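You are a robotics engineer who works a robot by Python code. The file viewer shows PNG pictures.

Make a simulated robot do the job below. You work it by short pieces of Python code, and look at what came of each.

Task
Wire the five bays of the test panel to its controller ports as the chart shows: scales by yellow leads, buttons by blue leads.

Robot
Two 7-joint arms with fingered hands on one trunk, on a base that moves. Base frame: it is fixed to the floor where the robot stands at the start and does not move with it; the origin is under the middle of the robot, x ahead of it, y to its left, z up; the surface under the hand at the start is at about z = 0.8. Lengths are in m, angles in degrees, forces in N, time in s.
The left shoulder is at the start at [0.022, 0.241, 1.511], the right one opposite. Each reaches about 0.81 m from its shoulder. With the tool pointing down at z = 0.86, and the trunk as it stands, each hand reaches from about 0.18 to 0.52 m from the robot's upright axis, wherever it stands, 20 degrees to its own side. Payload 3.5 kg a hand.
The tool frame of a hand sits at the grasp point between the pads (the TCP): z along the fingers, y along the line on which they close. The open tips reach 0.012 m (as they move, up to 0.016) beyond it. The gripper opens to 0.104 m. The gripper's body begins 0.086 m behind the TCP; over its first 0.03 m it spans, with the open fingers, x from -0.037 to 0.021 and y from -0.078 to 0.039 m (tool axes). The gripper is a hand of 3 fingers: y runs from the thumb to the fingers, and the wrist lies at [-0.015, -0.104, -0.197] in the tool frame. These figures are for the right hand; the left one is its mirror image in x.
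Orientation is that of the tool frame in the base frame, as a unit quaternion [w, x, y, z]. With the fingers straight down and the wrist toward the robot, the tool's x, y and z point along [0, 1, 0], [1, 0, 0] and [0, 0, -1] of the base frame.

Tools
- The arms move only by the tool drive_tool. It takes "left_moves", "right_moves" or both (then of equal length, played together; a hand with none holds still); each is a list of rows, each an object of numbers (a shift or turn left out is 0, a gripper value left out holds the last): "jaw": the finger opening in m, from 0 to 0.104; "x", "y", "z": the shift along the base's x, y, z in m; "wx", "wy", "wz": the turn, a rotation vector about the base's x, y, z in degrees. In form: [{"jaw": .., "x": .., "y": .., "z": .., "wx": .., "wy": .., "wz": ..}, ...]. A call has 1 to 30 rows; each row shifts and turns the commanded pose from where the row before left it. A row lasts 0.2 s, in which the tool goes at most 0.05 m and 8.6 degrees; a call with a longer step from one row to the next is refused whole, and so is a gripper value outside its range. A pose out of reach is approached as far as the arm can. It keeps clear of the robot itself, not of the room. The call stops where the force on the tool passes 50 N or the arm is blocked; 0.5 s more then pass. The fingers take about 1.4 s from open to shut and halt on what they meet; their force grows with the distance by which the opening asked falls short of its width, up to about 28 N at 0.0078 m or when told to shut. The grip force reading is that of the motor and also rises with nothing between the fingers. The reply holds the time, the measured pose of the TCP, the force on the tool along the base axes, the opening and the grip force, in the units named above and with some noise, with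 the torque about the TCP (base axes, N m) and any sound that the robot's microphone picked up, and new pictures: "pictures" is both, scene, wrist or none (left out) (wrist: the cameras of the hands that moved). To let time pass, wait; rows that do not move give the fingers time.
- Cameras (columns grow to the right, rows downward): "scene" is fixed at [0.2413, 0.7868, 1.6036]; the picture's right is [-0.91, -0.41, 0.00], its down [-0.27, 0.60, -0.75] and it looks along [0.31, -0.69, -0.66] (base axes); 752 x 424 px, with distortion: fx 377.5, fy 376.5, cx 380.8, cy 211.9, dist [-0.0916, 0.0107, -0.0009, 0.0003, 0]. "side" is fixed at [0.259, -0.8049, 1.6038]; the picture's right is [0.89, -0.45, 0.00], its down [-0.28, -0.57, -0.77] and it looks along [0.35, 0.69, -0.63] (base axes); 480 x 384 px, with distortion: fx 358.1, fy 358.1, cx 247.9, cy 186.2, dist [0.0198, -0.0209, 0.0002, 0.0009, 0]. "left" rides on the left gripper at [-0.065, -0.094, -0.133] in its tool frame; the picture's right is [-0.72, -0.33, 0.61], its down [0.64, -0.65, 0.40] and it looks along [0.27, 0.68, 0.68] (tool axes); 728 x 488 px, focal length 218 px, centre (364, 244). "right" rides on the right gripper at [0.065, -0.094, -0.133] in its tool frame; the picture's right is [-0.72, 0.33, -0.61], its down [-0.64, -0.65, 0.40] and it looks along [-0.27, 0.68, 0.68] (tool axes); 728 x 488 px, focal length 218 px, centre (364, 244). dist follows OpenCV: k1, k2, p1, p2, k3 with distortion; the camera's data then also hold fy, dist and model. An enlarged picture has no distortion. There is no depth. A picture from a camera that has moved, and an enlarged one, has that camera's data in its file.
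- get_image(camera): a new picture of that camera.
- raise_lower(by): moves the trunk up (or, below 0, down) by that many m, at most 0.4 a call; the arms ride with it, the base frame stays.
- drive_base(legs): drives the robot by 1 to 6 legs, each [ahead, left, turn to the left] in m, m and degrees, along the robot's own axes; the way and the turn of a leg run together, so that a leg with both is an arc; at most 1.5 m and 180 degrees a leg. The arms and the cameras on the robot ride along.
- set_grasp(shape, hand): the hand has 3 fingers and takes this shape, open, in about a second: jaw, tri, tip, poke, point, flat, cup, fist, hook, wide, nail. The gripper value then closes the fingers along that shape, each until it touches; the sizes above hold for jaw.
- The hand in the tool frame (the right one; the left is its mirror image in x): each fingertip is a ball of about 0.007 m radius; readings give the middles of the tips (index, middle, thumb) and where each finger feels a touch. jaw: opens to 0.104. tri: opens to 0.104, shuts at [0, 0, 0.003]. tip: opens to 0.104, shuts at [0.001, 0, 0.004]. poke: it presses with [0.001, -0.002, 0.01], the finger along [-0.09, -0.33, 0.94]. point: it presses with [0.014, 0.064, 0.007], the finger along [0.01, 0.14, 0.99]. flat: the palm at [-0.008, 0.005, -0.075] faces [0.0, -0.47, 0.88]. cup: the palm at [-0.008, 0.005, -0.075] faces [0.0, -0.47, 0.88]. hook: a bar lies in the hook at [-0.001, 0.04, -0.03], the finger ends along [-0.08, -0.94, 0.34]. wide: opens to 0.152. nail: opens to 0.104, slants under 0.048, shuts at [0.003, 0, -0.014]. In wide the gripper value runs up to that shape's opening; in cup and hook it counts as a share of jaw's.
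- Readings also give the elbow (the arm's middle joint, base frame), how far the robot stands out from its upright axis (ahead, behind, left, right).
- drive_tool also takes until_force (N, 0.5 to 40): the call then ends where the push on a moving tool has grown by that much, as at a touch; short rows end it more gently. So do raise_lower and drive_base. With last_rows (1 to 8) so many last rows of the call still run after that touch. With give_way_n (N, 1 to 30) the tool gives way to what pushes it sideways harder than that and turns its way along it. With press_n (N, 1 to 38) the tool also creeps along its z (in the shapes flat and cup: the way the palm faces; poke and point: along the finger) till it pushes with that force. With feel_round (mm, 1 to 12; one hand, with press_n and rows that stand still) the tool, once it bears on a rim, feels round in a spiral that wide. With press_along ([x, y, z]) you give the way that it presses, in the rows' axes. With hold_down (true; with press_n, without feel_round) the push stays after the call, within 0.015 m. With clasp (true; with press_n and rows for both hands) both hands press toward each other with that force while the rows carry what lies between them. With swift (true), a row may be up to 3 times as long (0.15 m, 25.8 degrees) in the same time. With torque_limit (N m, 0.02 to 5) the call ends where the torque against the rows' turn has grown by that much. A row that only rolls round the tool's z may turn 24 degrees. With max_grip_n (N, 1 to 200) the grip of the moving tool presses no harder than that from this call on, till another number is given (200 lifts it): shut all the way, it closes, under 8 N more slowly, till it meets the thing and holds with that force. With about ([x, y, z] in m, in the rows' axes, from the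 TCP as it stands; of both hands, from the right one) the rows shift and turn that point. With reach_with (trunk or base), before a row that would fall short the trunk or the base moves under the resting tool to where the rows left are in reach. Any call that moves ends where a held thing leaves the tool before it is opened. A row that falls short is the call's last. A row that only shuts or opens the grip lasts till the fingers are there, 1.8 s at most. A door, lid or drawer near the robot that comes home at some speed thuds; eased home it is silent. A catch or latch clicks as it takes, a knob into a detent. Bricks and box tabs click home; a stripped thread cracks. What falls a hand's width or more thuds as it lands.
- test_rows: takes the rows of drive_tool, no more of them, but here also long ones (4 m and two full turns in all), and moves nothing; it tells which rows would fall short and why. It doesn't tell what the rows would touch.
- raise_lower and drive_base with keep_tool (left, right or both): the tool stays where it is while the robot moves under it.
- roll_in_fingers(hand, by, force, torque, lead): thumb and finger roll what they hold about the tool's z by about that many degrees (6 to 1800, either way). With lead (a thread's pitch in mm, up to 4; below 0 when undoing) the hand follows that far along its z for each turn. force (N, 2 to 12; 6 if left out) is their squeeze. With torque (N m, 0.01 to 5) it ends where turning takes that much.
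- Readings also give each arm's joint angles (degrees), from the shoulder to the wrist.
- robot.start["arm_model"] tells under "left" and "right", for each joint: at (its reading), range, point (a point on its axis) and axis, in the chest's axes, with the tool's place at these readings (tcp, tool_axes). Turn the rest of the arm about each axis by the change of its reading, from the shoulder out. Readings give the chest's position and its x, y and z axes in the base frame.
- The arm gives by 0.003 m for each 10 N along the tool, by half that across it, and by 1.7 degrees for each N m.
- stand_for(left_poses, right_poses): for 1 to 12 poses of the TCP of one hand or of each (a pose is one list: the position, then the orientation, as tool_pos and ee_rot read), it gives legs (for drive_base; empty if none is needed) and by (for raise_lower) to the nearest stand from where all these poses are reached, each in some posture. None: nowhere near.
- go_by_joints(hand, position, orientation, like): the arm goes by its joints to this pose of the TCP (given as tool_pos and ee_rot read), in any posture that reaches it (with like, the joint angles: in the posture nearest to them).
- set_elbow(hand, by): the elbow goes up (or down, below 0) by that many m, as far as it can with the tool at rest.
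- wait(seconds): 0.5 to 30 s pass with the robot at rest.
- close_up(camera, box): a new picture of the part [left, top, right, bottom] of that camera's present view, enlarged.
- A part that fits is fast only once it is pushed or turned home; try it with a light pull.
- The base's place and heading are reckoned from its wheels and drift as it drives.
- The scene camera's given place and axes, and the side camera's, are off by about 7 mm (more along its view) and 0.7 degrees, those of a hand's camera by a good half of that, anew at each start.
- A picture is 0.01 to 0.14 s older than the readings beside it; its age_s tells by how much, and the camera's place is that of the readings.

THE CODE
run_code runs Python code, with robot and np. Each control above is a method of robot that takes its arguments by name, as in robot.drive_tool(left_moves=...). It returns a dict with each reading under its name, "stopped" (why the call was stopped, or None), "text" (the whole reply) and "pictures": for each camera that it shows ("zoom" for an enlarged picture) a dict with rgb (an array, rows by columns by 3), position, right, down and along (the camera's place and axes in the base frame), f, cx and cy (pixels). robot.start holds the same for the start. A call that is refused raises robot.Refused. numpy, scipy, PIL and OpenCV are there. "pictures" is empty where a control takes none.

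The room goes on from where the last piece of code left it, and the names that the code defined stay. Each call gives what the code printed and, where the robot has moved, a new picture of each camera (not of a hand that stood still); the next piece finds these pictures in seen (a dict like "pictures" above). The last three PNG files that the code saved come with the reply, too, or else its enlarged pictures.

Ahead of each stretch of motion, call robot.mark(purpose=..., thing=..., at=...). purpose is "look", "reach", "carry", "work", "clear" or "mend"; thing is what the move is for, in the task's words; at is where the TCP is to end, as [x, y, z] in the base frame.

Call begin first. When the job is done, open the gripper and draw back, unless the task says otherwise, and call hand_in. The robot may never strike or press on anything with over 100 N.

Request:
begin()

```text
The code runs in /workdir/runs/start0.
clock: 0.0
left_tool_pos: [0.4487, 0.1512, 1.2807]
left_ee_rot: [0.0, 0.707, 0.707, -0.001]
left_force: [-0.5, 0.0, -0.8]
left_ft_torque: [0.01, 0.02, 0.01]
left_grip_width: 0.1034
left_gripper_force: 0.1
left_shape: jaw
left_fingertips: [[-0.0061, 0.059, 0.0027], [0.0114, 0.0595, 0.0034], [0.0003, -0.059, 0.0016]]
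left_joint angles: [33.6, 14.9, -26.5, 122.0, 12.5, -111.4, 32.6]
left_elbow: [0.2045, 0.3058, 1.2818]
right_tool_pos: [0.377, -0.1574, 1.2512]
right_ee_rot: [-0.001, 0.707, 0.707, -0.001]
right_force: [-0.3, 0.3, 0.1]
right_ft_torque: [-0.03, 0.02, 0.02]
right_grip_width: 0.1036
right_gripper_force: 0.0
right_shape: jaw
right_fingertips: [[0.0061, 0.0577, 0.0033], [-0.0103, 0.0591, 0.0035], [0.0001, -0.059, 0.002]]
right_joint angles: [17.1, 10.2, -22.0, 136.7, 1.6, -114.2, 24.8]
right_elbow: [0.1343, -0.2839, 1.2344]
trunk travel left (down, up): [-0.606, 0.148]
robot x, y, heading: [-0.0008, -0.0005, 0.1]
stands out: [0.524, 0.24, 0.371, 0.347]
chest position: [0.0021, 0.0002, 1.5105]
chest axes: [[1.0, 0.0, -0.005], [0.0, 1.0, 0.0], [0.005, 0.0, 1.0]]
at 0 s; pictures: scene, right, left, side
```

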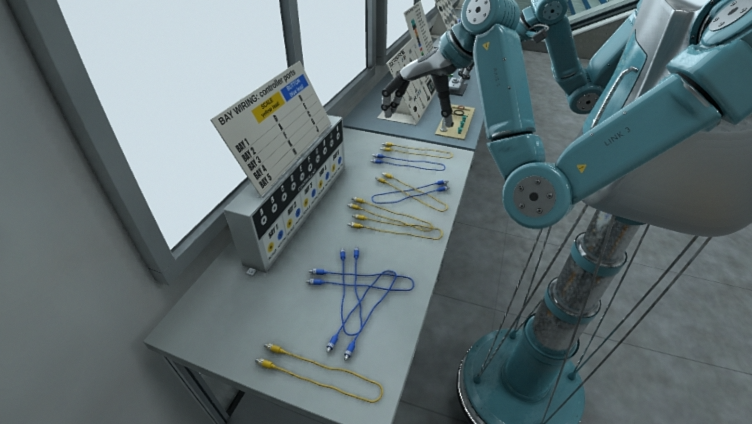

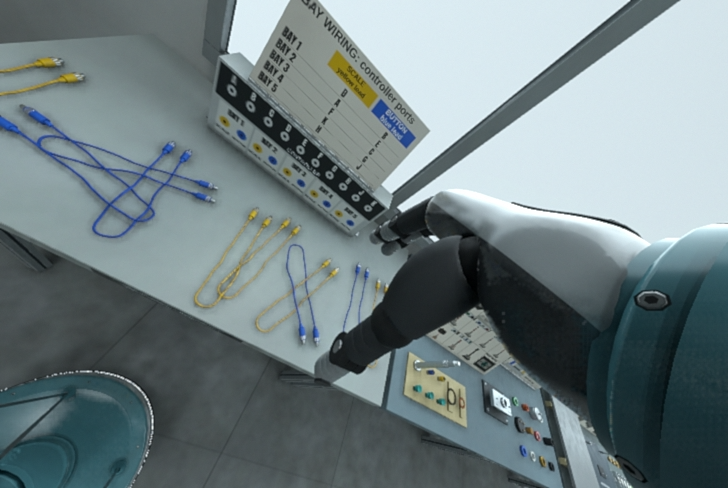

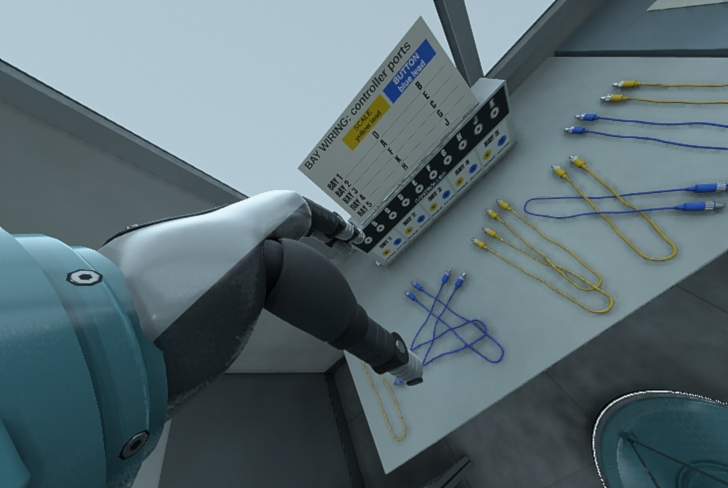

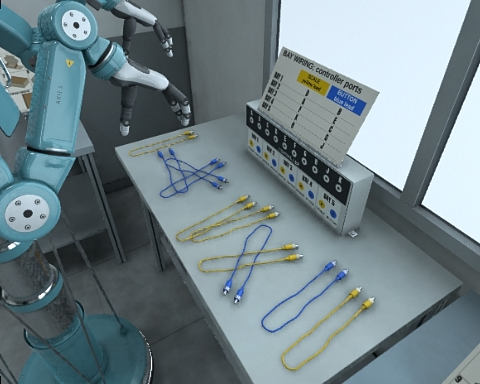

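```python
import numpy as np, cv2
from PIL import Image
print(robot.start.keys())
for k,v in robot.start['pictures'].items():
    print(k,{a:b for a,b in v.items() if a!='rgb'}, v['rgb'].shape)
print(robot.start['arm_model'])
def sv(p,name):
    Image.fromarray(np.asarray(p['rgb']).astype(np.uint8)).save(name)
r=robot.close_up(camera='side',box=[230,30,400,240]); z1=r['pictures']['zoom']; sv(z1,'a.png')
print(r['text']); print({a:b for a,b in z1.items() if a!='rgb'}, z1['rgb'].shape)
r=robot.close_up(camera='left',box=[290,0,530,280]); z2=r['pictures']['zoom']; sv(z2,'b.png')
r=robot.close_up(camera='right',box=[190,0,440,250]); z3=r['pictures']['zoom']; sv(z3,'c.png')
```

```text
dict_keys(['stopped', 'text', 'clock', 'left_tool_pos', 'left_ee_rot', 'left_force', 'left_ft_torque', 'left_grip_width', 'left_gripper_force', 'left_shape', 'left_fingertips', 'left_joint angles', 'left_elbow', 'right_tool_pos', 'right_ee_rot', 'right_force', 'right_ft_torque', 'right_grip_width', 'right_gripper_force', 'right_shape', 'right_fingertips', 'right_joint angles', 'right_elbow', 'trunk travel left (down, up)', 'robot x, y, heading', 'stands out', 'chest position', 'chest axes', 'pictures', 'arm_model'])
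scene {'position': array([0.2413, 0.7868, 1.6036]), 'right': array([-0.9106, -0.4134,  0.    ]), 'down': array([-0.2714,  0.5977, -0.7544]), 'along': array([ 0.3119, -0.6869, -0.6564]), 'f': 377.5, 'cx': 380.8, 'cy': 211.9, 'fy': 376.5, 'dist': array([-0.0916,  0.0107, -0.0009,  0.0003,  0.    ]), 'model': 'radial', 'age_s': 0.036} (424, 752, 3)
right {'position': array([ 0.283 , -0.0919,  1.382 ]), 'right': array([ 0.3275, -0.7195,  0.6123]), 'down': array([-0.6519, -0.6412, -0.4047]), 'along': array([ 0.6839, -0.2667, -0.6792]), 'f': 218.5, 'cx': 364.0, 'cy': 244.0, 'age_s': 0.027} (488, 728, 3)
left {'position': array([0.3527, 0.0857, 1.4133]), 'right': array([-0.3259, -0.7194, -0.6135]), 'down': array([-0.6526,  0.6407, -0.4045]), 'along': array([ 0.684 ,  0.2685, -0.6782]), 'f': 218.5, 'cx': 364.0, 'cy': 244.0, 'age_s': 0.032} (488, 728, 3)
side {'position': array([ 0.259 , -0.8049,  1.6038]), 'right': array([ 0.8941, -0.4479,  0.    ]), 'down': array([-0.2843, -0.5675, -0.7728]), 'along': array([ 0.3461,  0.6909, -0.6347]), 'f': 358.1, 'cx': 247.9, 'cy': 186.2, 'fy': 358.1, 'dist': array([ 0.0198, -0.0209,  0.0002,  0.0009,  0.    ]), 'model': 'radial', 'age_s': 0.037} (384, 480, 3)
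{'left': {'at': [33.59, 14.92, -26.45, 122.0, 12.49, -111.42, 32.6], 'range': [[-66.0, 170.0], [-23.0, 147.0], [-147.0, 147.0], [2.0, 144.0], [-164.0, 164.0], [-115.0, 115.0], [-172.0, 172.0]], 'point': [[0.02, 0.1735, 0.0], [0.02, 0.2405, 0.0], [0.0684, 0.2638, -0.0728], [0.2045, 0.3058, -0.2313], [0.2657, 0.2609, -0.1766], [0.342, 0.1659, -0.0317], [0.3753, 0.1659, -0.0754]], 'axis': [[0.0, -1.0, 0.0], [0.833, 0.0, 0.5532], [-0.5346, -0.2575, 0.8049], [-0.2435, -0.8651, -0.4385], [-0.403, 0.5015, -0.7656], [-0.4286, -0.8425, -0.3264], [-0.6056, -0.0002, 0.7957]], 'slides': [False, False, False, False, False, False, False], 'tcp': [0.4474, 0.1509, -0.2284], 'tool_axes': [[-0.0002, 1.0, 0.0001], [1.0, 0.0002, 0.0048], [0.0048, 0.0001, -1.0]]}, 'right': {'at': [17.11, 10.2, -22.02, 136.68, 1.56, -114.21, 24.76], 'range': [[-66.0, 170.0], [-23.0, 147.0], [-147.0, 147.0], [2.0, 144.0], [-164.0, 164.0], [-115.0, 115.0], [-172.0, 172.0]], 'point': [[0.02, -0.1735, 0.0], [0.02, -0.2405, 0.0], [0.0462, -0.2566, -0.0851], [0.1334, -0.2833, -0.2777], [0.1946, -0.2451, -0.2181], [0.2723, -0.1728, -0.0613], [0.3056, -0.1728, -0.1051]], 'axis': [[0.0, -1.0, 0.0], [-0.9557, 0.0, -0.2943], [0.2896, -0.1771, -0.9406], [0.31, -0.9124, 0.2673], [0.4105, 0.382, 0.828], [0.3332, -0.9081, 0.2538], [0.6058, 0.0, -0.7956]], 'slides': [False, False, False, False, False, False, False], 'tcp': [0.3777, -0.1577, -0.258], 'tool_axes': [[0.0, 1.0, 0.0], [1.0, 0.0, 0.005], [0.005, 0.0, -1.0]]}}
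1.83 times; it has an f, cx and cy of its own
{'position': array([ 0.259 , -0.8049,  1.6038]), 'right': array([ 0.8941, -0.4479,  0.    ]), 'down': array([-0.2843, -0.5675, -0.7728]), 'along': array([ 0.3461,  0.6909, -0.6347]), 'f': 656.3, 'cx': 117.5, 'cy': 285.4, 'age_s': 0.037} (384, 480, 3)
at 0 s; pictures: a.png, b.png, c.png
```

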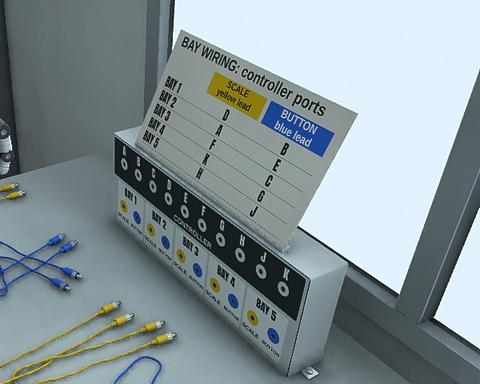

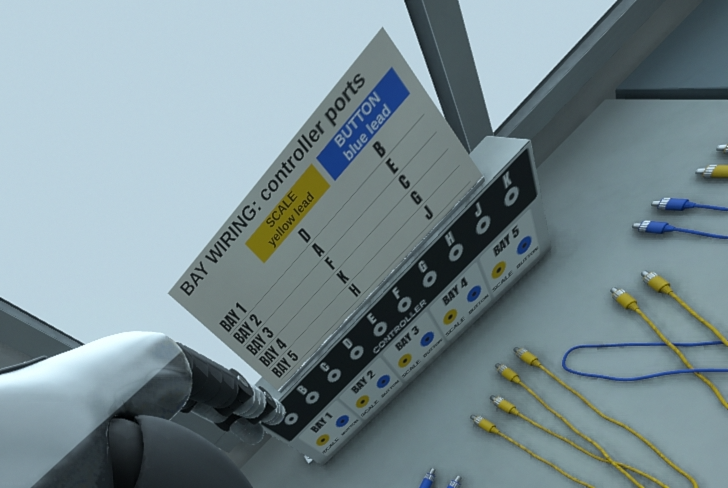

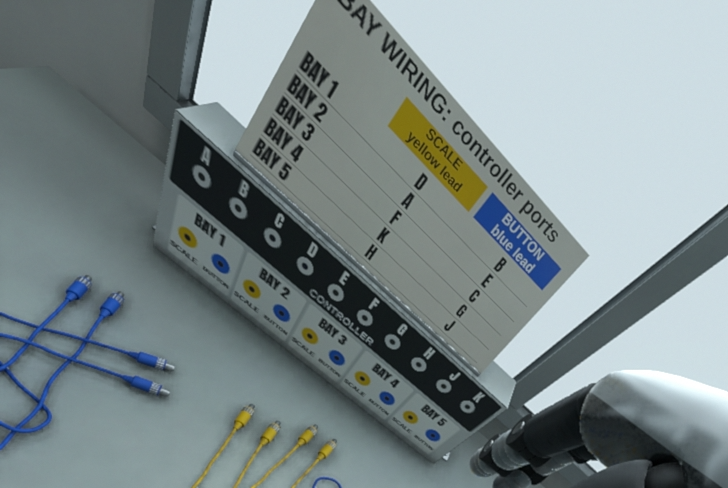

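```python
Z={}
def zoom(cam,box,name,scale=1):
    r=robot.close_up(camera=cam,box=box); z=r['pictures']['zoom']; Z[name]=z
    im=Image.fromarray(np.asarray(z['rgb']).astype(np.uint8))
    if scale!=1: im=im.resize((int(im.width*scale),int(im.height*scale)),Image.BICUBIC)
    im.save(name+'.png'); print(name,z['f'],z['cx'],z['cy'],z['rgb'].shape)
    return z
zoom('side',[240,100,360,240],'sp',2)
zoom('scene',[220,110,360,280],'cp',2)
zoom('left',[340,70,520,270],'lp',1.5)
```

```text
sp 983.3 97.3 236.3 (384, 480, 3)
cp 911.0 599.7 252.1 (421, 752, 3)
lp 533.2 203.0 424.6 (488, 728, 3)
at 0 s; pictures: sp.png, cp.png, lp.png
```

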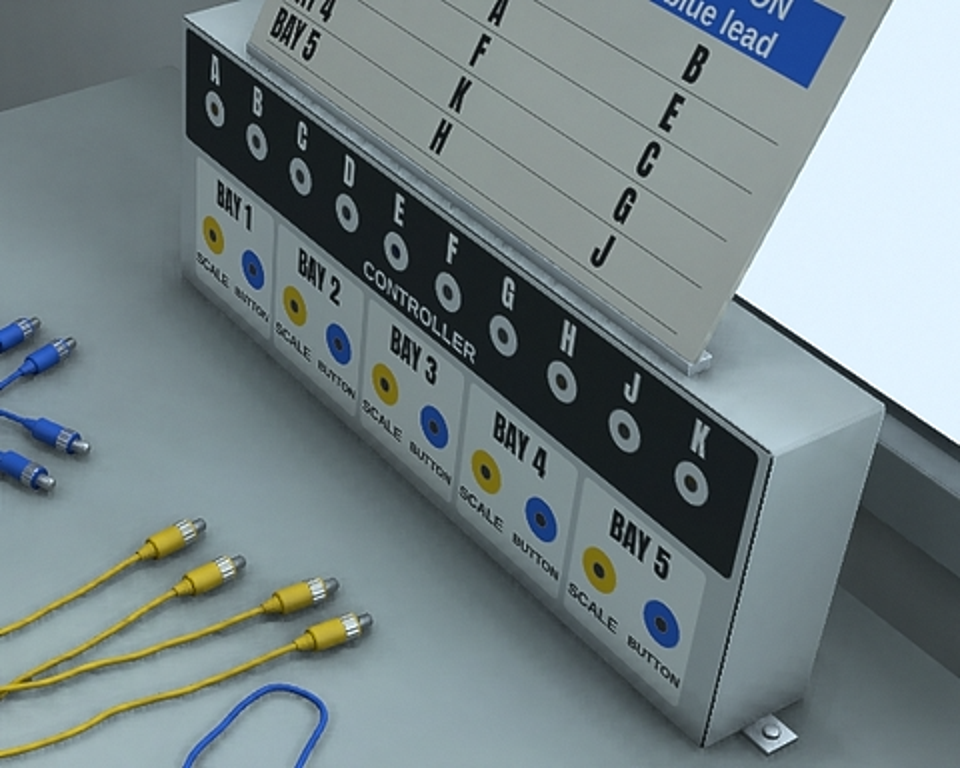

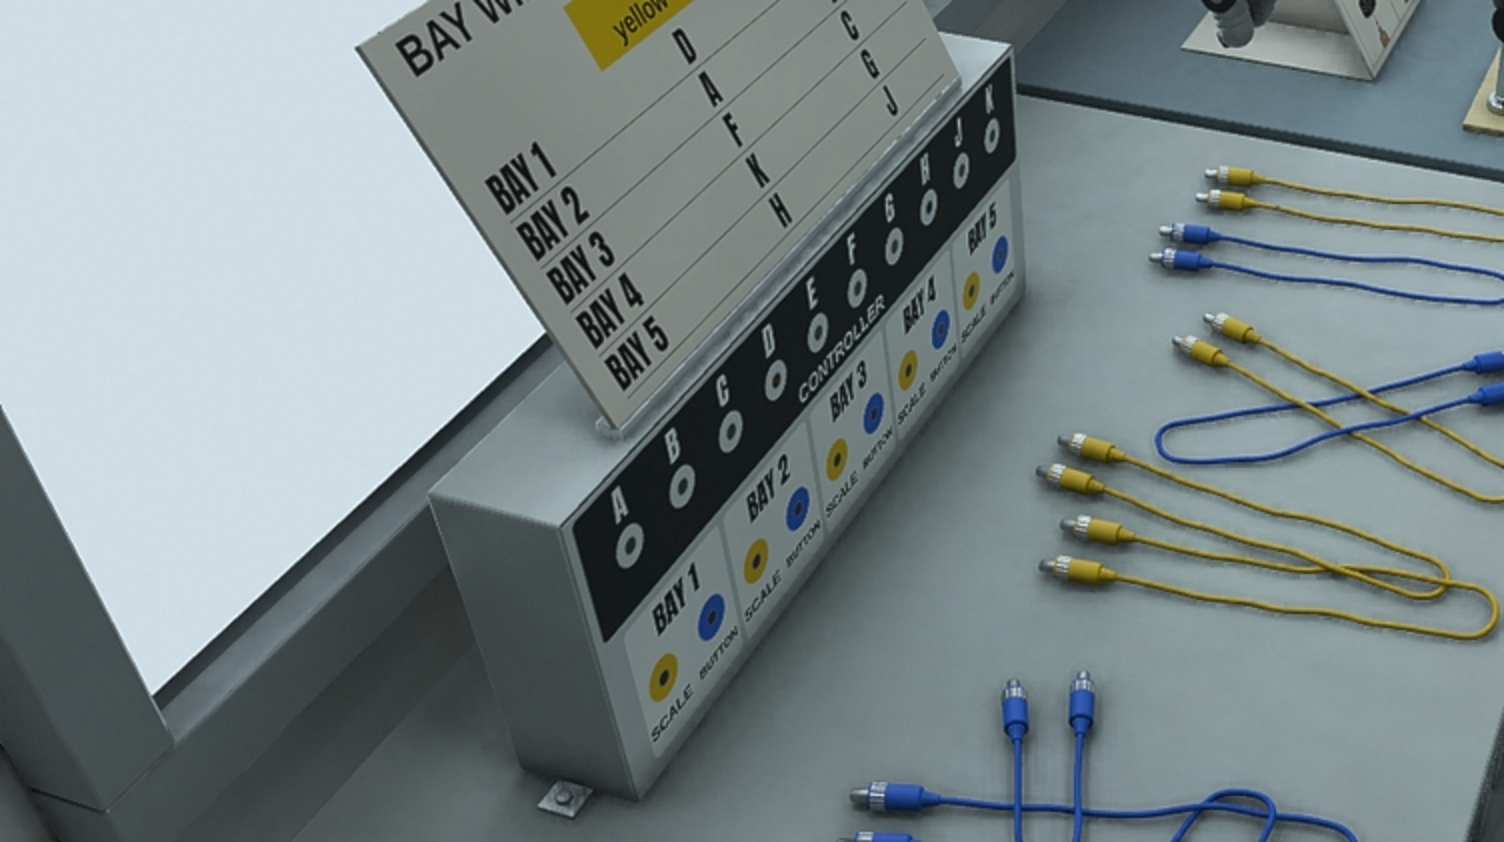

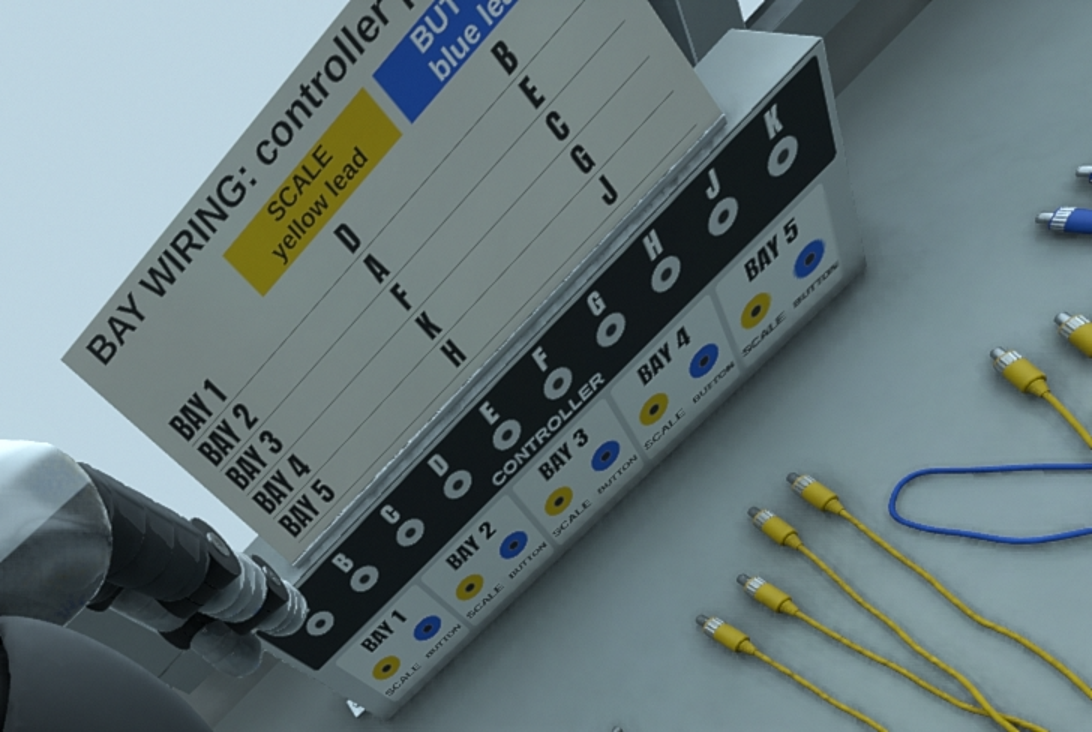

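```python
zoom('scene',[290,235,430,375],'c1',2)
zoom('scene',[335,135,465,250],'c2',2)
zoom('side',[160,180,320,310],'s1',2.5)
```

```text
c1 1099.2 438.4 -67.7 (421, 752, 3)
c2 1367.5 305.6 281.2 (421, 752, 3)
s1 1060.3 263.3 18.2 (384, 480, 3)
at 0 s; pictures: c1.png, c2.png, s1.png
```

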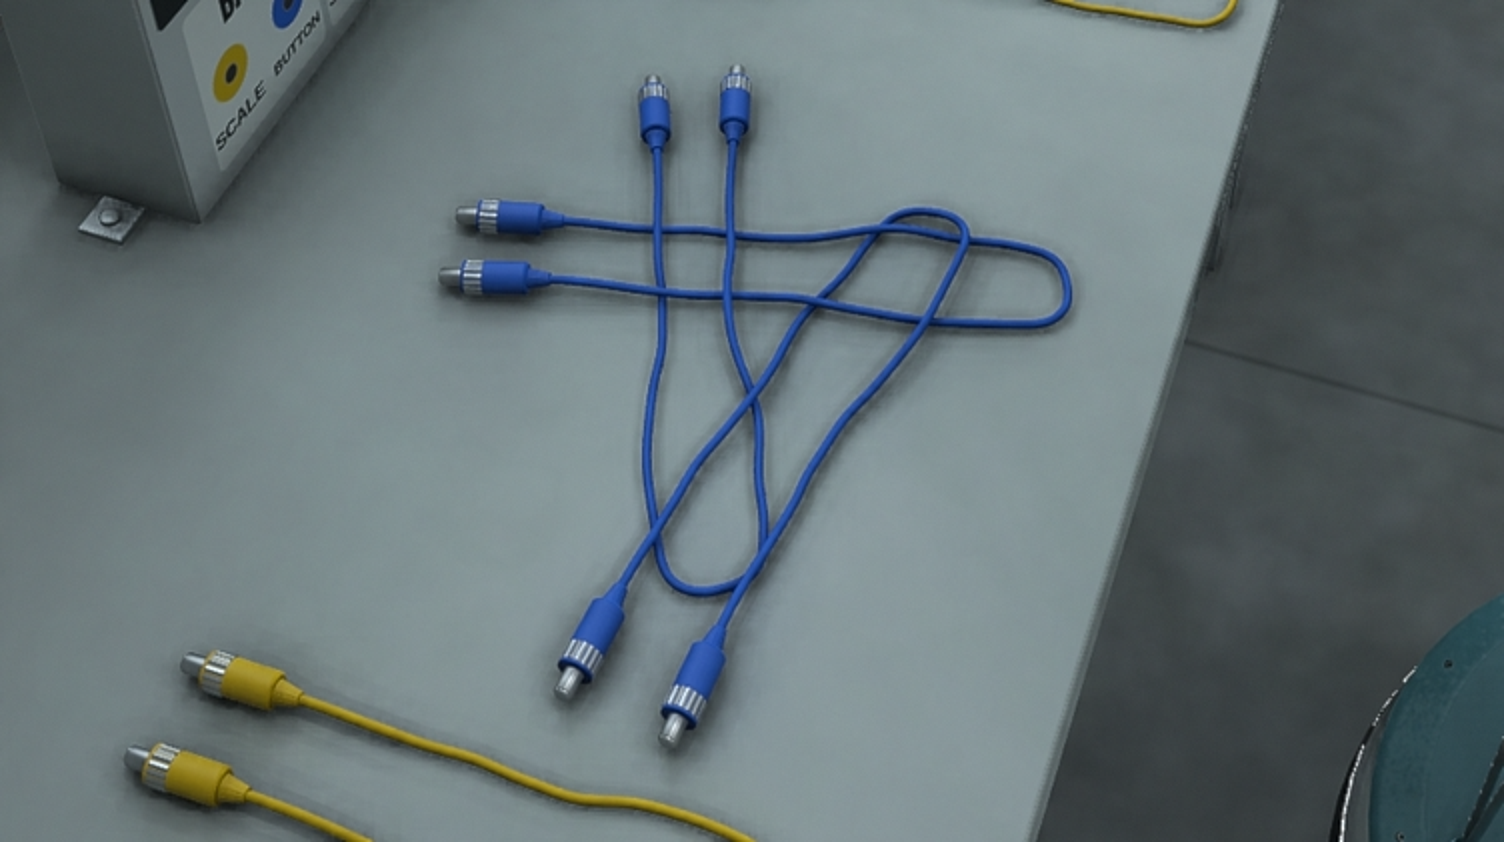

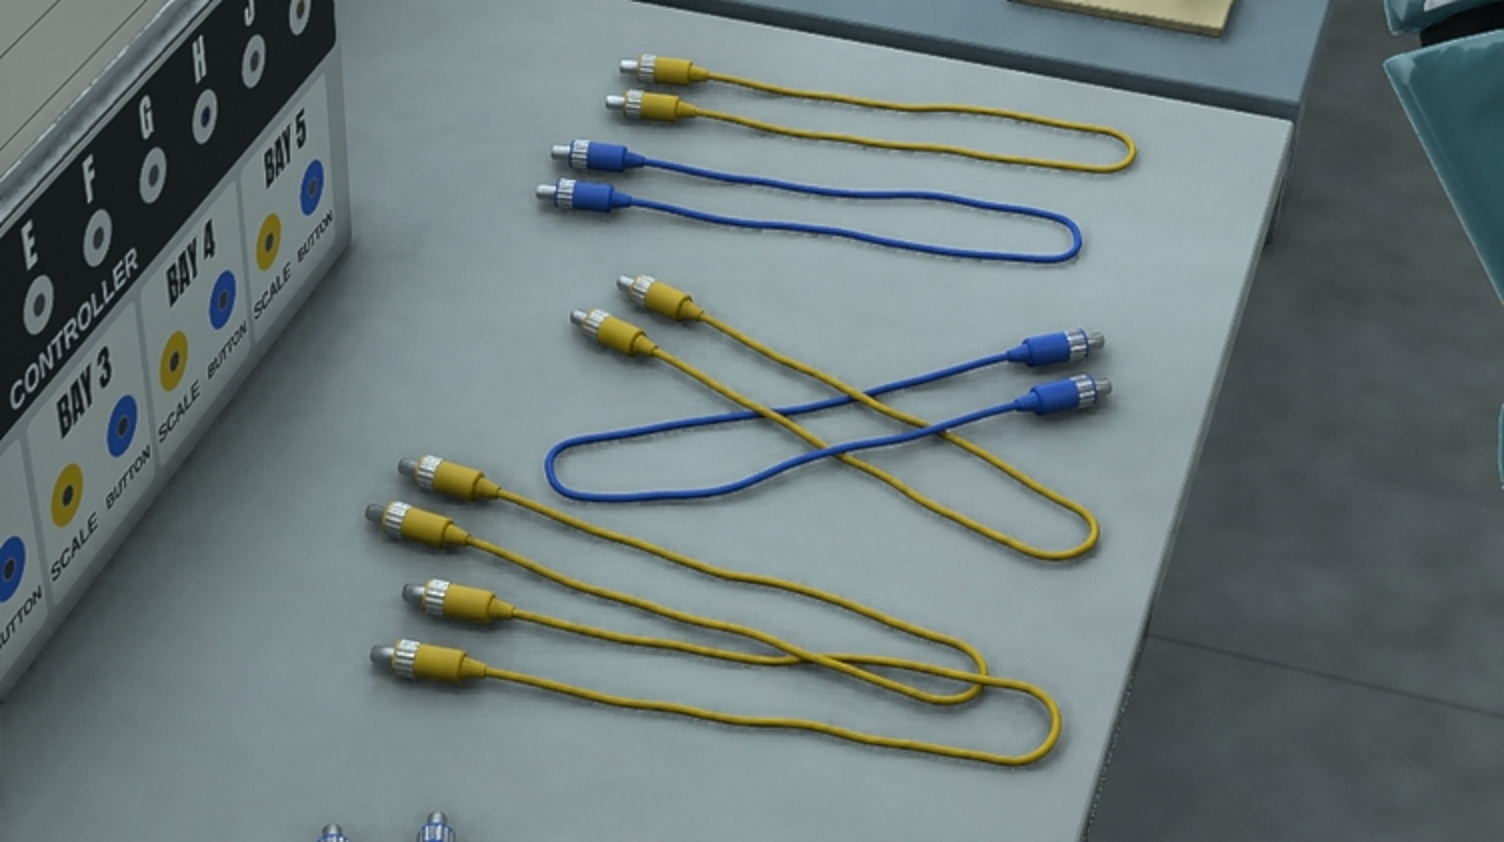

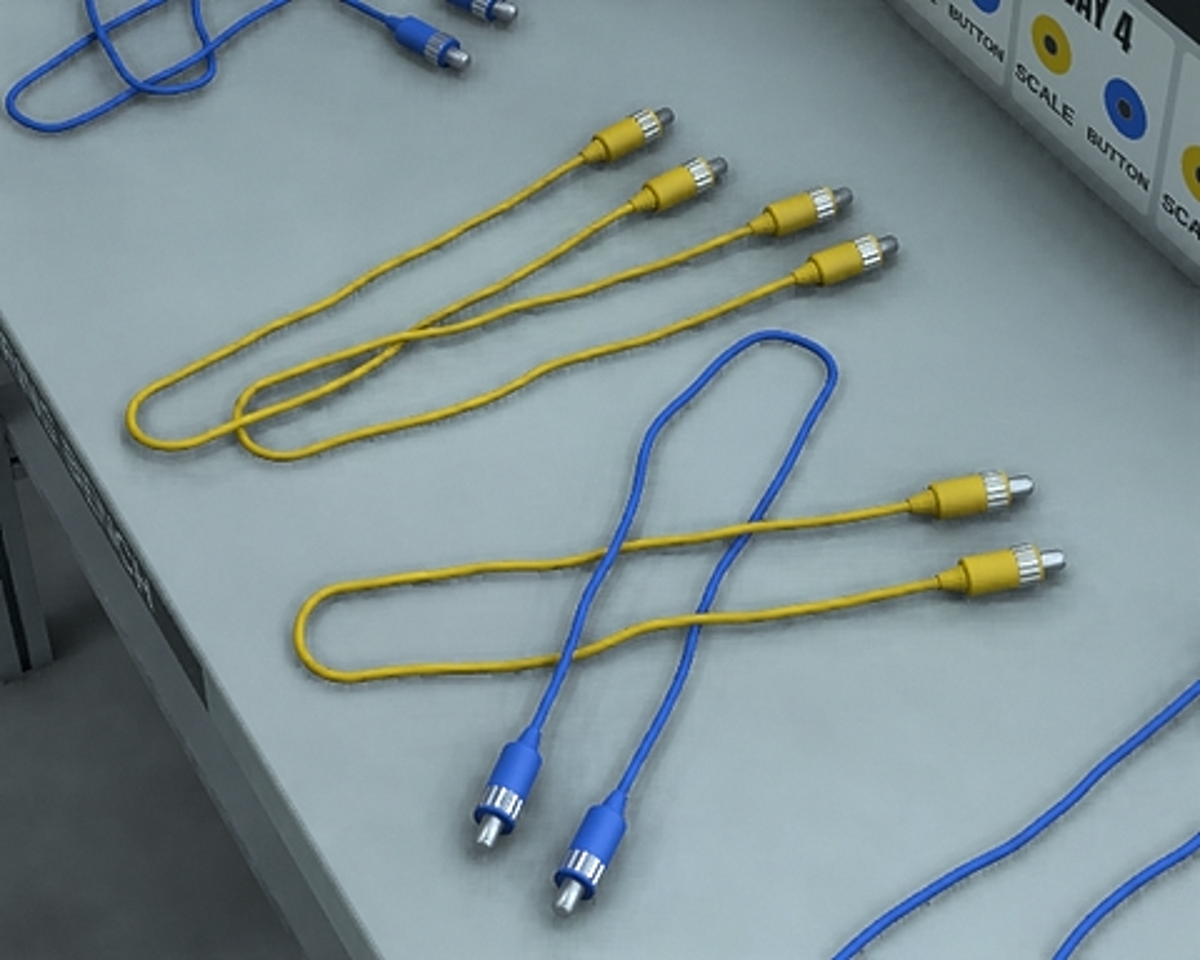

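```python
from scipy.optimize import least_squares
from scipy.spatial.transform import Rotation as Rot
def ray(c,u,v):
    if 'dist' in c and c.get('dist') is not None:
        K=np.array([[c['f'],0,c['cx']],[0,c.get('fy',c['f']),c['cy']],[0,0,1]])
        x,y=cv2.undistortPoints(np.array([[[u,v]]],float),K,np.array(c['dist'],float))[0,0]
    else: x=(u-c['cx'])/c['f']; y=(v-c['cy'])/c['f']
    d=np.array(c['along'])+x*np.array(c['right'])+y*np.array(c['down'])
    return np.array(c['position'],float),d/np.linalg.norm(d)
def proj(c,P):
    P=np.atleast_2d(P)-c['position']
    z=P@c['along']; x=P@c['right']/z; y=P@c['down']/z
    if 'dist' in c and c.get('dist') is not None:
        k1,k2,p1,p2,k3=c['dist']; r2=x*x+y*y; k=1+k1*r2+k2*r2**2+k3*r2**3
        x,y=x*k+2*p1*x*y+p2*(r2+2*x*x), y*k+p1*(r2+2*y*y)+2*p2*x*y
    return np.c_[c['cx']+c['f']*x,c['cy']+c.get('fy',c['f'])*y]
def tri(rs):
    A=np.zeros((3,3));b=np.zeros(3)
    for o,d in rs:
        M=np.eye(3)-np.outer(d,d);A+=M;b+=M@o
    p=np.linalg.solve(A,b)
    return p,[round(1000*np.linalg.norm(np.cross(p-o,d)),1) for o,d in rs]
sp=dict(A=(214,109),K=(691,483),y1=(212,235),b5=(661,624))
cp=dict(A=(629,545),K=(992,136),y1=(664,677),b5=(1000,254))
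lp=dict(A=(319,622),K=(783,157),y1=(386,668),b5=(809,258))
for k in sp:
    rs=[ray(Z['sp'],sp[k][0]/2,sp[k][1]/2),ray(Z['cp'],cp[k][0]/2,cp[k][1]/2),ray(Z['lp'],lp[k][0]/1.5,lp[k][1]/1.5)]
    print(k,*tri(rs))
```

```text
A [0.81359788 0.25467118 0.94845731] [np.float64(9.3), np.float64(3.8), np.float64(8.2)]
K [ 0.85258481 -0.21584858  0.94862663] [np.float64(7.4), np.float64(9.5), np.float64(12.4)]
y1 [0.81358822 0.25488711 0.84638169] [np.float64(9.6), np.float64(4.6), np.float64(8.0)]
b5 [ 0.85365028 -0.2162742   0.84728041] [np.float64(9.1), np.float64(9.9), np.float64(13.2)]
at 0 s; pictures: none, as the robot has not moved
```

```python
A0=np.array([0.8136,0.2547,0.9485]);K0=np.array([0.853,-0.216,0.9485])
names=list('ABCDEFGHJK')+[c+str(i) for i in range(1,6) for c in 'yb']
def sock0(i):
    p=A0+(K0-A0)*(i%10)/9
    if i>=10: p=p-np.array([0,0,0.102])
    return p
eu=(K0-A0)/np.linalg.norm(K0-A0); ez=np.array([0,0,1.]); 
def rectify(c,P,e1,e2,w,h,res):
    us=(np.arange(int(w/res))-(int(w/res)-1)/2)*res; vs=(np.arange(int(h/res))-(int(h/res)-1)/2)*res
    U,V=np.meshgrid(us,vs)
    pts=P+U.reshape(-1,1)*e1+V.reshape(-1,1)*e2
    uv=proj(c,pts).astype(np.float32)
    return cv2.remap(np.asarray(c['rgb']).astype(np.uint8),uv[:,0].reshape(U.shape)-0.5*HALF,uv[:,1].reshape(U.shape)-0.5*HALF,cv2.INTER_CUBIC)
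HALF=0
P0=robot.start['pictures']
def zoom_at(cam,cur,P,fac=5):
    u,v=proj(cur,P)[0]; H,W=cur['rgb'].shape[:2]
    w,h=W/fac,H/fac
    l=min(max(u-w/2,0),W-w); t=min(max(v-h/2,0),H-h)
    return robot.close_up(camera=cam,box=[int(l),int(t),int(l+w),int(t+h)])['pictures']['zoom']
ZS={}
rows=[]
for cam in ['scene','side','left','right']:
    for j,i in enumerate([1,4,8]):
        P=(sock0(i)+sock0(i+10))/2
        if j==1: P=P+eu*0.026
        ZS[cam,j]=zoom_at(cam,P0[cam],P,4 if cam!='side' else 3.5)
    rows.append(np.hstack([rectify(ZS[cam,j],(sock0(i)+sock0(i+10))/2+(eu*0.026 if j==1 else 0),eu,-ez,0.24,0.16,0.0005) for j,i in enumerate([1,4,8])]))
Image.fromarray(np.vstack(rows)).save('a.png')
```

```text
at 0 s; pictures: a.png
```

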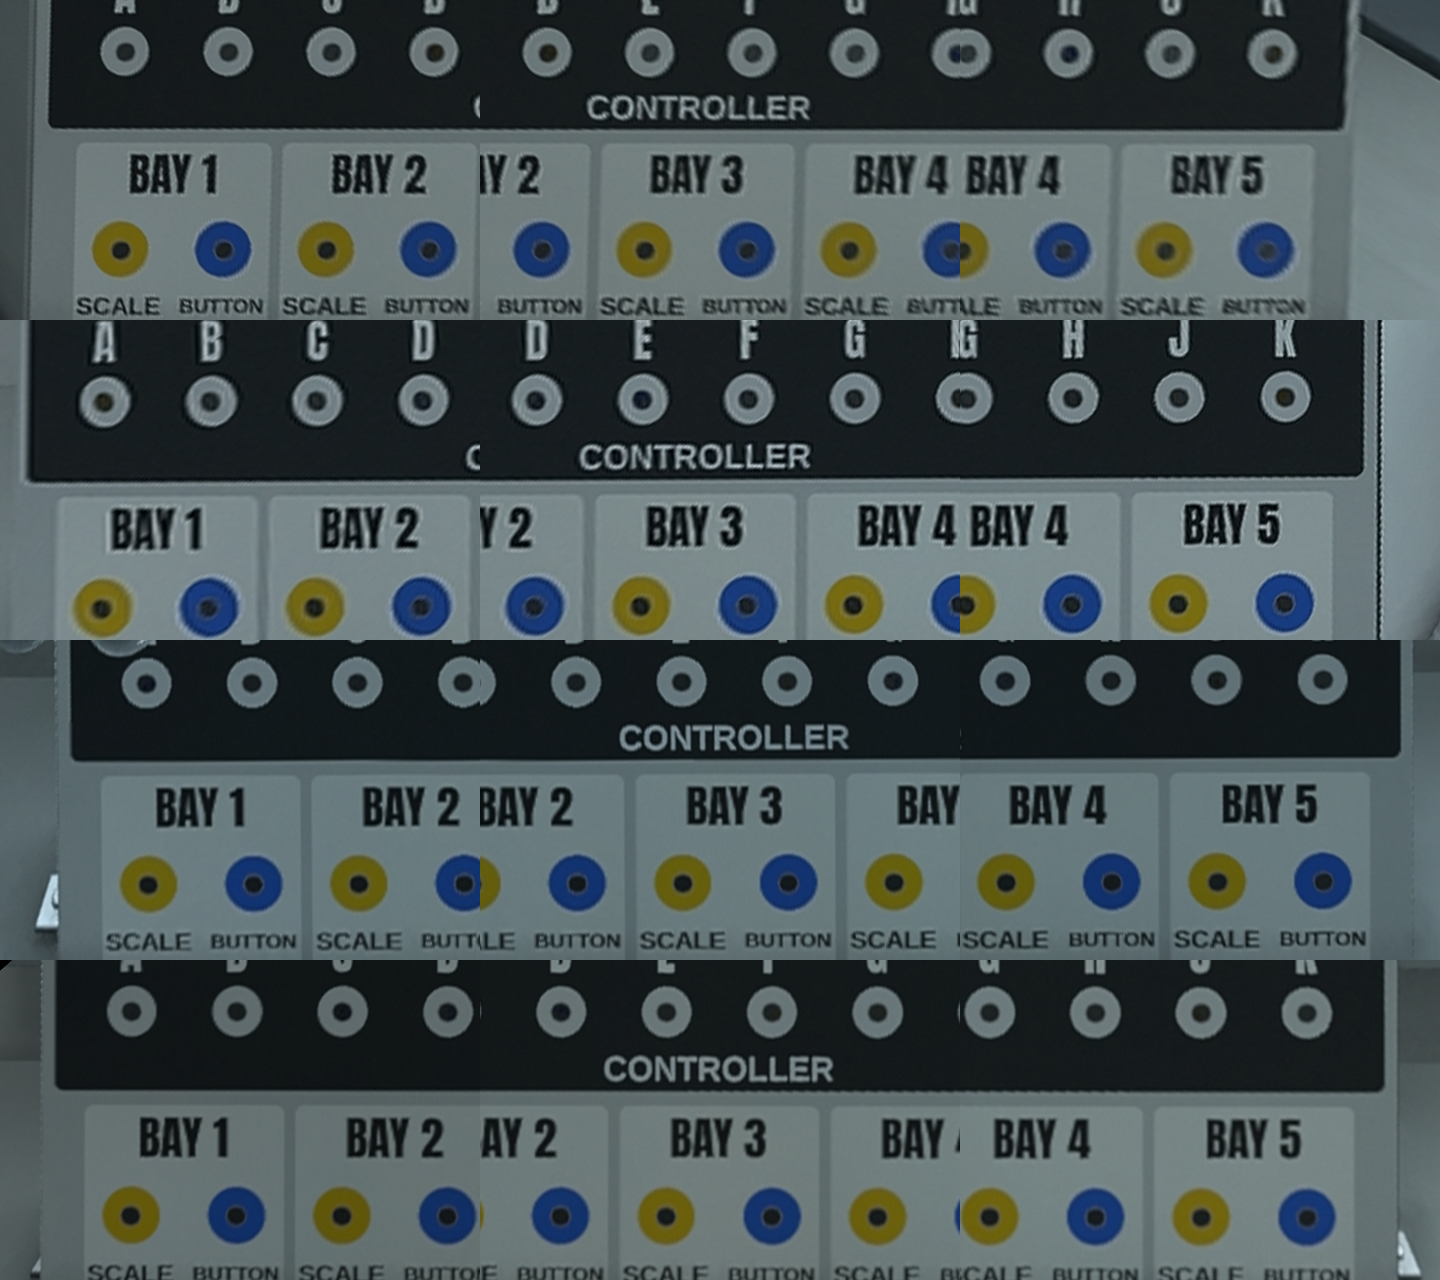

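```python
from scipy.ndimage import map_coordinates, gaussian_filter
def feat(img,kind):
    f=img.astype(float)
    if kind=='w': return f.mean(2)
    if kind=='y': return (f[...,0]+f[...,1])/2-f[...,2]
    if kind=='b': return f[...,2]-f[...,0]
def ring(c,P,kind,search=0.022,e1=None,e2=None,dbg=False):
    e1=eu if e1 is None else e1; e2=-ez if e2 is None else e2
    res=0.00025; R=(0.0125 if kind=='w' else 0.0142)
    w=2*(search+R+0.005)
    H,W=c['rgb'].shape[:2]
    im=rectify(c,P,e1,e2,w,w,res); F=feat(im,kind).astype(np.float32)
    n=int((R+0.003)/res); yy,xx=np.mgrid[-n:n+1,-n:n+1]; rr=np.hypot(xx,yy)*res
    T=np.where((rr<R)&(rr>0.0052),1.,0.).astype(np.float32)
    M=cv2.matchTemplate(F,T,cv2.TM_CCOEFF_NORMED)
    iy,ix=np.unravel_index(M.argmax(),M.shape); cx,cy=ix+n,iy+n; sc=M.max()
    Fs=gaussian_filter(F,1.5)
    for it in range(2):
        pts=[]
        rs=np.arange(R-0.003,R+0.003,res/4)/res
        for a in np.linspace(0,2*np.pi,72,endpoint=False):
            pr=map_coordinates(Fs,[cy+rs*np.sin(a),cx+rs*np.cos(a)],order=1)
            g=np.maximum(-np.gradient(pr),0)**3
            if g.sum()<=0: continue
            r=(g*rs).sum()/g.sum(); pts.append((cx+r*np.cos(a),cy+r*np.sin(a)))
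        pts=np.array(pts)
        if len(pts)<30: return None
        def f(p):
            d=pts-p[:2]; a=np.arctan2(d[:,1],d[:,0])
            return np.hypot(*d.T)-(p[2]+p[3]*np.cos(2*a)+p[4]*np.sin(2*a))
        s=least_squares(f,[cx,cy,R/res,0,0],loss='soft_l1',f_scale=0.5); cx,cy=s.x[:2]
    m=(F.shape[0]-1)/2
    Q=P+(cx-m)*res*e1+(cy-m)*res*e2
    uv=proj(c,Q)[0]
    # ring fully in the picture?
    ed=proj(c,[Q+1.1*R*(np.cos(a)*e1+np.sin(a)*e2) for a in np.linspace(0,6.28,12)])
    if ed[:,0].min()<0 or ed[:,1].min()<0 or ed[:,0].max()>W-1 or ed[:,1].max()>H-1: return None
    return dict(uv=uv,Q=Q,score=float(sc),R=s.x[2]*res,rms=float(np.sqrt(np.mean(s.fun**2))*res))
def kind(i): return 'w' if i<10 else 'yb'[i%2]
OBS=[]
for (cam,j),c in ZS.items():
    for i in [[0,1,2],[3,4,5,6],[7,8,9]][j]:
        for k in (i,i+10):
            d=ring(c,sock0(k),kind(k))
            if d is None: print(cam,k,'none'); continue
            print(cam,names[k],np.round((d['Q']-sock0(k))*1000,1),round(d['score'],2),round(d['R']*1000,1),round(d['rms']*1000,2))
            if d['score']>0.7: OBS.append((cam,c,k,d['uv']))
```

```text
scene A [-0.4  5.1  3.3] 0.93 12.1 0.05
scene y1 [-0.6  7.4  6.3] 0.93 13.7 0.05
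scene B [-0.5  5.9  3.2] 0.94 12.2 0.09
scene b1 [-0.7  8.4  6.3] 0.93 13.7 0.06
scene C [-0.6  6.9  3.1] 0.93 12.1 0.08
scene y2 [-0.8  9.5  6.3] 0.92 13.6 0.07
scene D [-0.7  7.9  2.9] 0.93 12.1 0.09
scene b2 [-0.9 10.7  6.1] 0.92 13.7 0.05
scene E [-0.8  9.2  2.8] 0.93 12.1 0.1
scene y3 [-1.  11.9  6.1] 0.91 13.7 0.05
scene F [-0.9 10.4  2.7] 0.92 12.0 0.08
scene b3 [-1.1 13.1  6.1] 0.92 13.7 0.07
scene G [-1.  11.7  2.6] 0.92 12.1 0.08
scene y4 [-1.2 14.6  6.1] 0.91 13.6 0.06
scene H [-1.1 13.2  2.3] 0.92 12.0 0.07
scene b4 [-1.4 16.2  5.9] 0.91 13.7 0.07
scene J [-1.2 14.8  2.2] 0.91 12.1 0.12
scene y5 [-1.5 17.8  5.9] 0.9 13.7 0.08
scene K [-1.4 16.3  2.1] 0.91 12.0 0.11
scene b5 [-1.6 19.6  5.8] 0.9 13.7 0.11
side A [ -1.3  14.9 -11.9] 0.94 12.5 0.13
side y1 [ -1.3  16.  -13.2] 0.9 14.3 0.09
side B [ -1.2  14.2 -11.6] 0.94 12.5 0.12
side b1 [ -1.3  15.3 -12.8] 0.91 14.3 0.1
side C [ -1.1  13.7 -11.3] 0.95 12.5 0.06
side y2 [ -1.2  14.8 -12.5] 0.91 14.3 0.09
side D [ -1.1  12.9 -11. ] 0.94 12.5 0.08
side b2 [ -1.2  14.  -12.1] 0.92 14.3 0.07
side E [ -1.   12.4 -10.7] 0.95 12.5 0.07
side y3 [ -1.1  13.2 -11.9] 0.92 14.2 0.06
side F [ -1.   11.9 -10.4] 0.95 12.4 0.09
side b3 [ -1.   12.4 -11.5] 0.92 14.3 0.08
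side G [ -0.9  11.3 -10.1] 0.95 12.5 0.08
side y4 [ -1.   11.8 -11.3] 0.92 14.3 0.05
side H [-0.9 10.7 -9.9] 0.95 12.5 0.08
side b4 [ -0.9  11.2 -11. ] 0.93 14.4 0.07
side J [-0.9 10.2 -9.6] 0.95 12.5 0.1
side y5 [ -0.9  10.7 -10.8] 0.93 14.3 0.04
side K [-0.8  9.6 -9.3] 0.96 12.4 0.06
side b5 [ -0.8  10.1 -10.5] 0.93 14.4 0.04
left A [ 0.5 -5.8  7.4] 0.93 12.4 0.09
left y1 [ 0.6 -6.8  8.9] 0.93 13.8 0.06
left B [ 0.5 -6.   7.6] 0.96 12.5 0.08
left b1 [ 0.6 -6.9  9.1] 0.93 13.9 0.07
left C [ 0.5 -6.2  7.8] 0.95 12.5 0.1
left y2 [ 0.6 -7.   9.3] 0.93 13.9 0.04
left D [ 0.5 -6.6  8. ] 0.95 12.5 0.09
left b2 [ 0.6 -7.1  9.5] 0.94 14.0 0.05
left E [ 0.6 -6.8  8.2] 0.96 12.5 0.08
left y3 [ 0.6 -7.4  9.6] 0.94 13.9 0.05
left F [ 0.6 -7.1  8.5] 0.96 12.5 0.06
left b3 [ 0.7 -7.8  9.8] 0.94 14.0 0.07
left G [ 0.6 -7.5  8.7] 0.96 12.5 0.07
left y4 [ 0.7 -8.  10. ] 0.94 14.0 0.05
left H [ 0.7 -7.9  8.9] 0.96 12.5 0.07
left b4 [ 0.7 -8.3 10.2] 0.94 14.0 0.05
left J [ 0.7 -8.2  9.1] 0.95 12.5 0.07
left y5 [ 0.7 -8.6 10.3] 0.94 14.0 0.03
left K [ 0.7 -8.8  9.3] 0.96 12.4 0.06
left b5 [ 0.8 -9.  10.6] 0.94 14.1 0.06
right A [-0.1  1.6  3.4] 0.95 12.5 0.06
right y1 [-0.2  1.9  3.5] 0.94 14.1 0.05
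right B [-0.1  1.3  3.4] 0.95 12.5 0.07
right b1 [-0.1  1.7  3.4] 0.95 14.1 0.04
right C [-0.1  1.1  3.3] 0.95 12.6 0.06
right y2 [-0.1  1.5  3.2] 0.94 14.0 0.05
right D [-0.1  0.9  3.1] 0.95 12.6 0.07
right b2 [-0.1  1.3  3.1] 0.94 14.1 0.04
right E [-0.1  0.6  3. ] 0.95 12.6 0.06
right y3 [-0.1  0.9  3. ] 0.94 14.0 0.04
right F [-0.   0.5  2.9] 0.95 12.6 0.07
right b3 [-0.   0.4  2.9] 0.94 14.1 0.05
right G [-0.   0.1  2.8] 0.95 12.7 0.08
right y4 [-0.   0.1  2.7] 0.94 14.0 0.04
right H [ 0.  -0.2  2.7] 0.95 12.7 0.07
right b4 [ 0.  -0.2  2.6] 0.94 14.0 0.05
right J [ 0.  -0.5  2.6] 0.95 12.7 0.09
right y5 [ 0.  -0.6  2.5] 0.93 13.9 0.05
right K [ 0.1 -1.   2.5] 0.94 12.7 0.09
right b5 [ 0.1 -1.   2.3] 0.93 14.0 0.05
at 0 s; pictures: none, as the robot has not moved
```

```python
ex=np.array([1.,0,0]);ey=np.array([0,1.,0])
for k,(a,b) in dict(ytip=((1040,1200-1200+566),(665,117)),).items(): pass
print(tri([ray(Z['c2'],372/2,655/2),ray(Z['s1'],672/2.5,115/2.5)]))
print(tri([ray(Z['c2'],1108/2,386/2),ray(Z['s1'],485/2.5,843/2.5)]))
ims=[rectify(P0[c],np.array([0.62,0.03,0.785]),-ey,-ex,1.4,0.6,0.001) for c in ['scene','side']]
Image.fromarray(np.vstack(ims)).save('a.png')
ims=[rectify(P0[c],np.array([0.62,0.03,0.785]),-ey,-ex,1.4,0.6,0.001) for c in ['left','right']]
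Image.fromarray(np.vstack(ims)).save('b.png')
```

```text
(array([0.69199802, 0.03587657, 0.78900118]), [np.float64(5.3), np.float64(5.3)])
(array([ 0.4554018 , -0.28662181,  0.78736357]), [np.float64(5.9), np.float64(5.9)])
at 0 s; pictures: a.png, b.png
```

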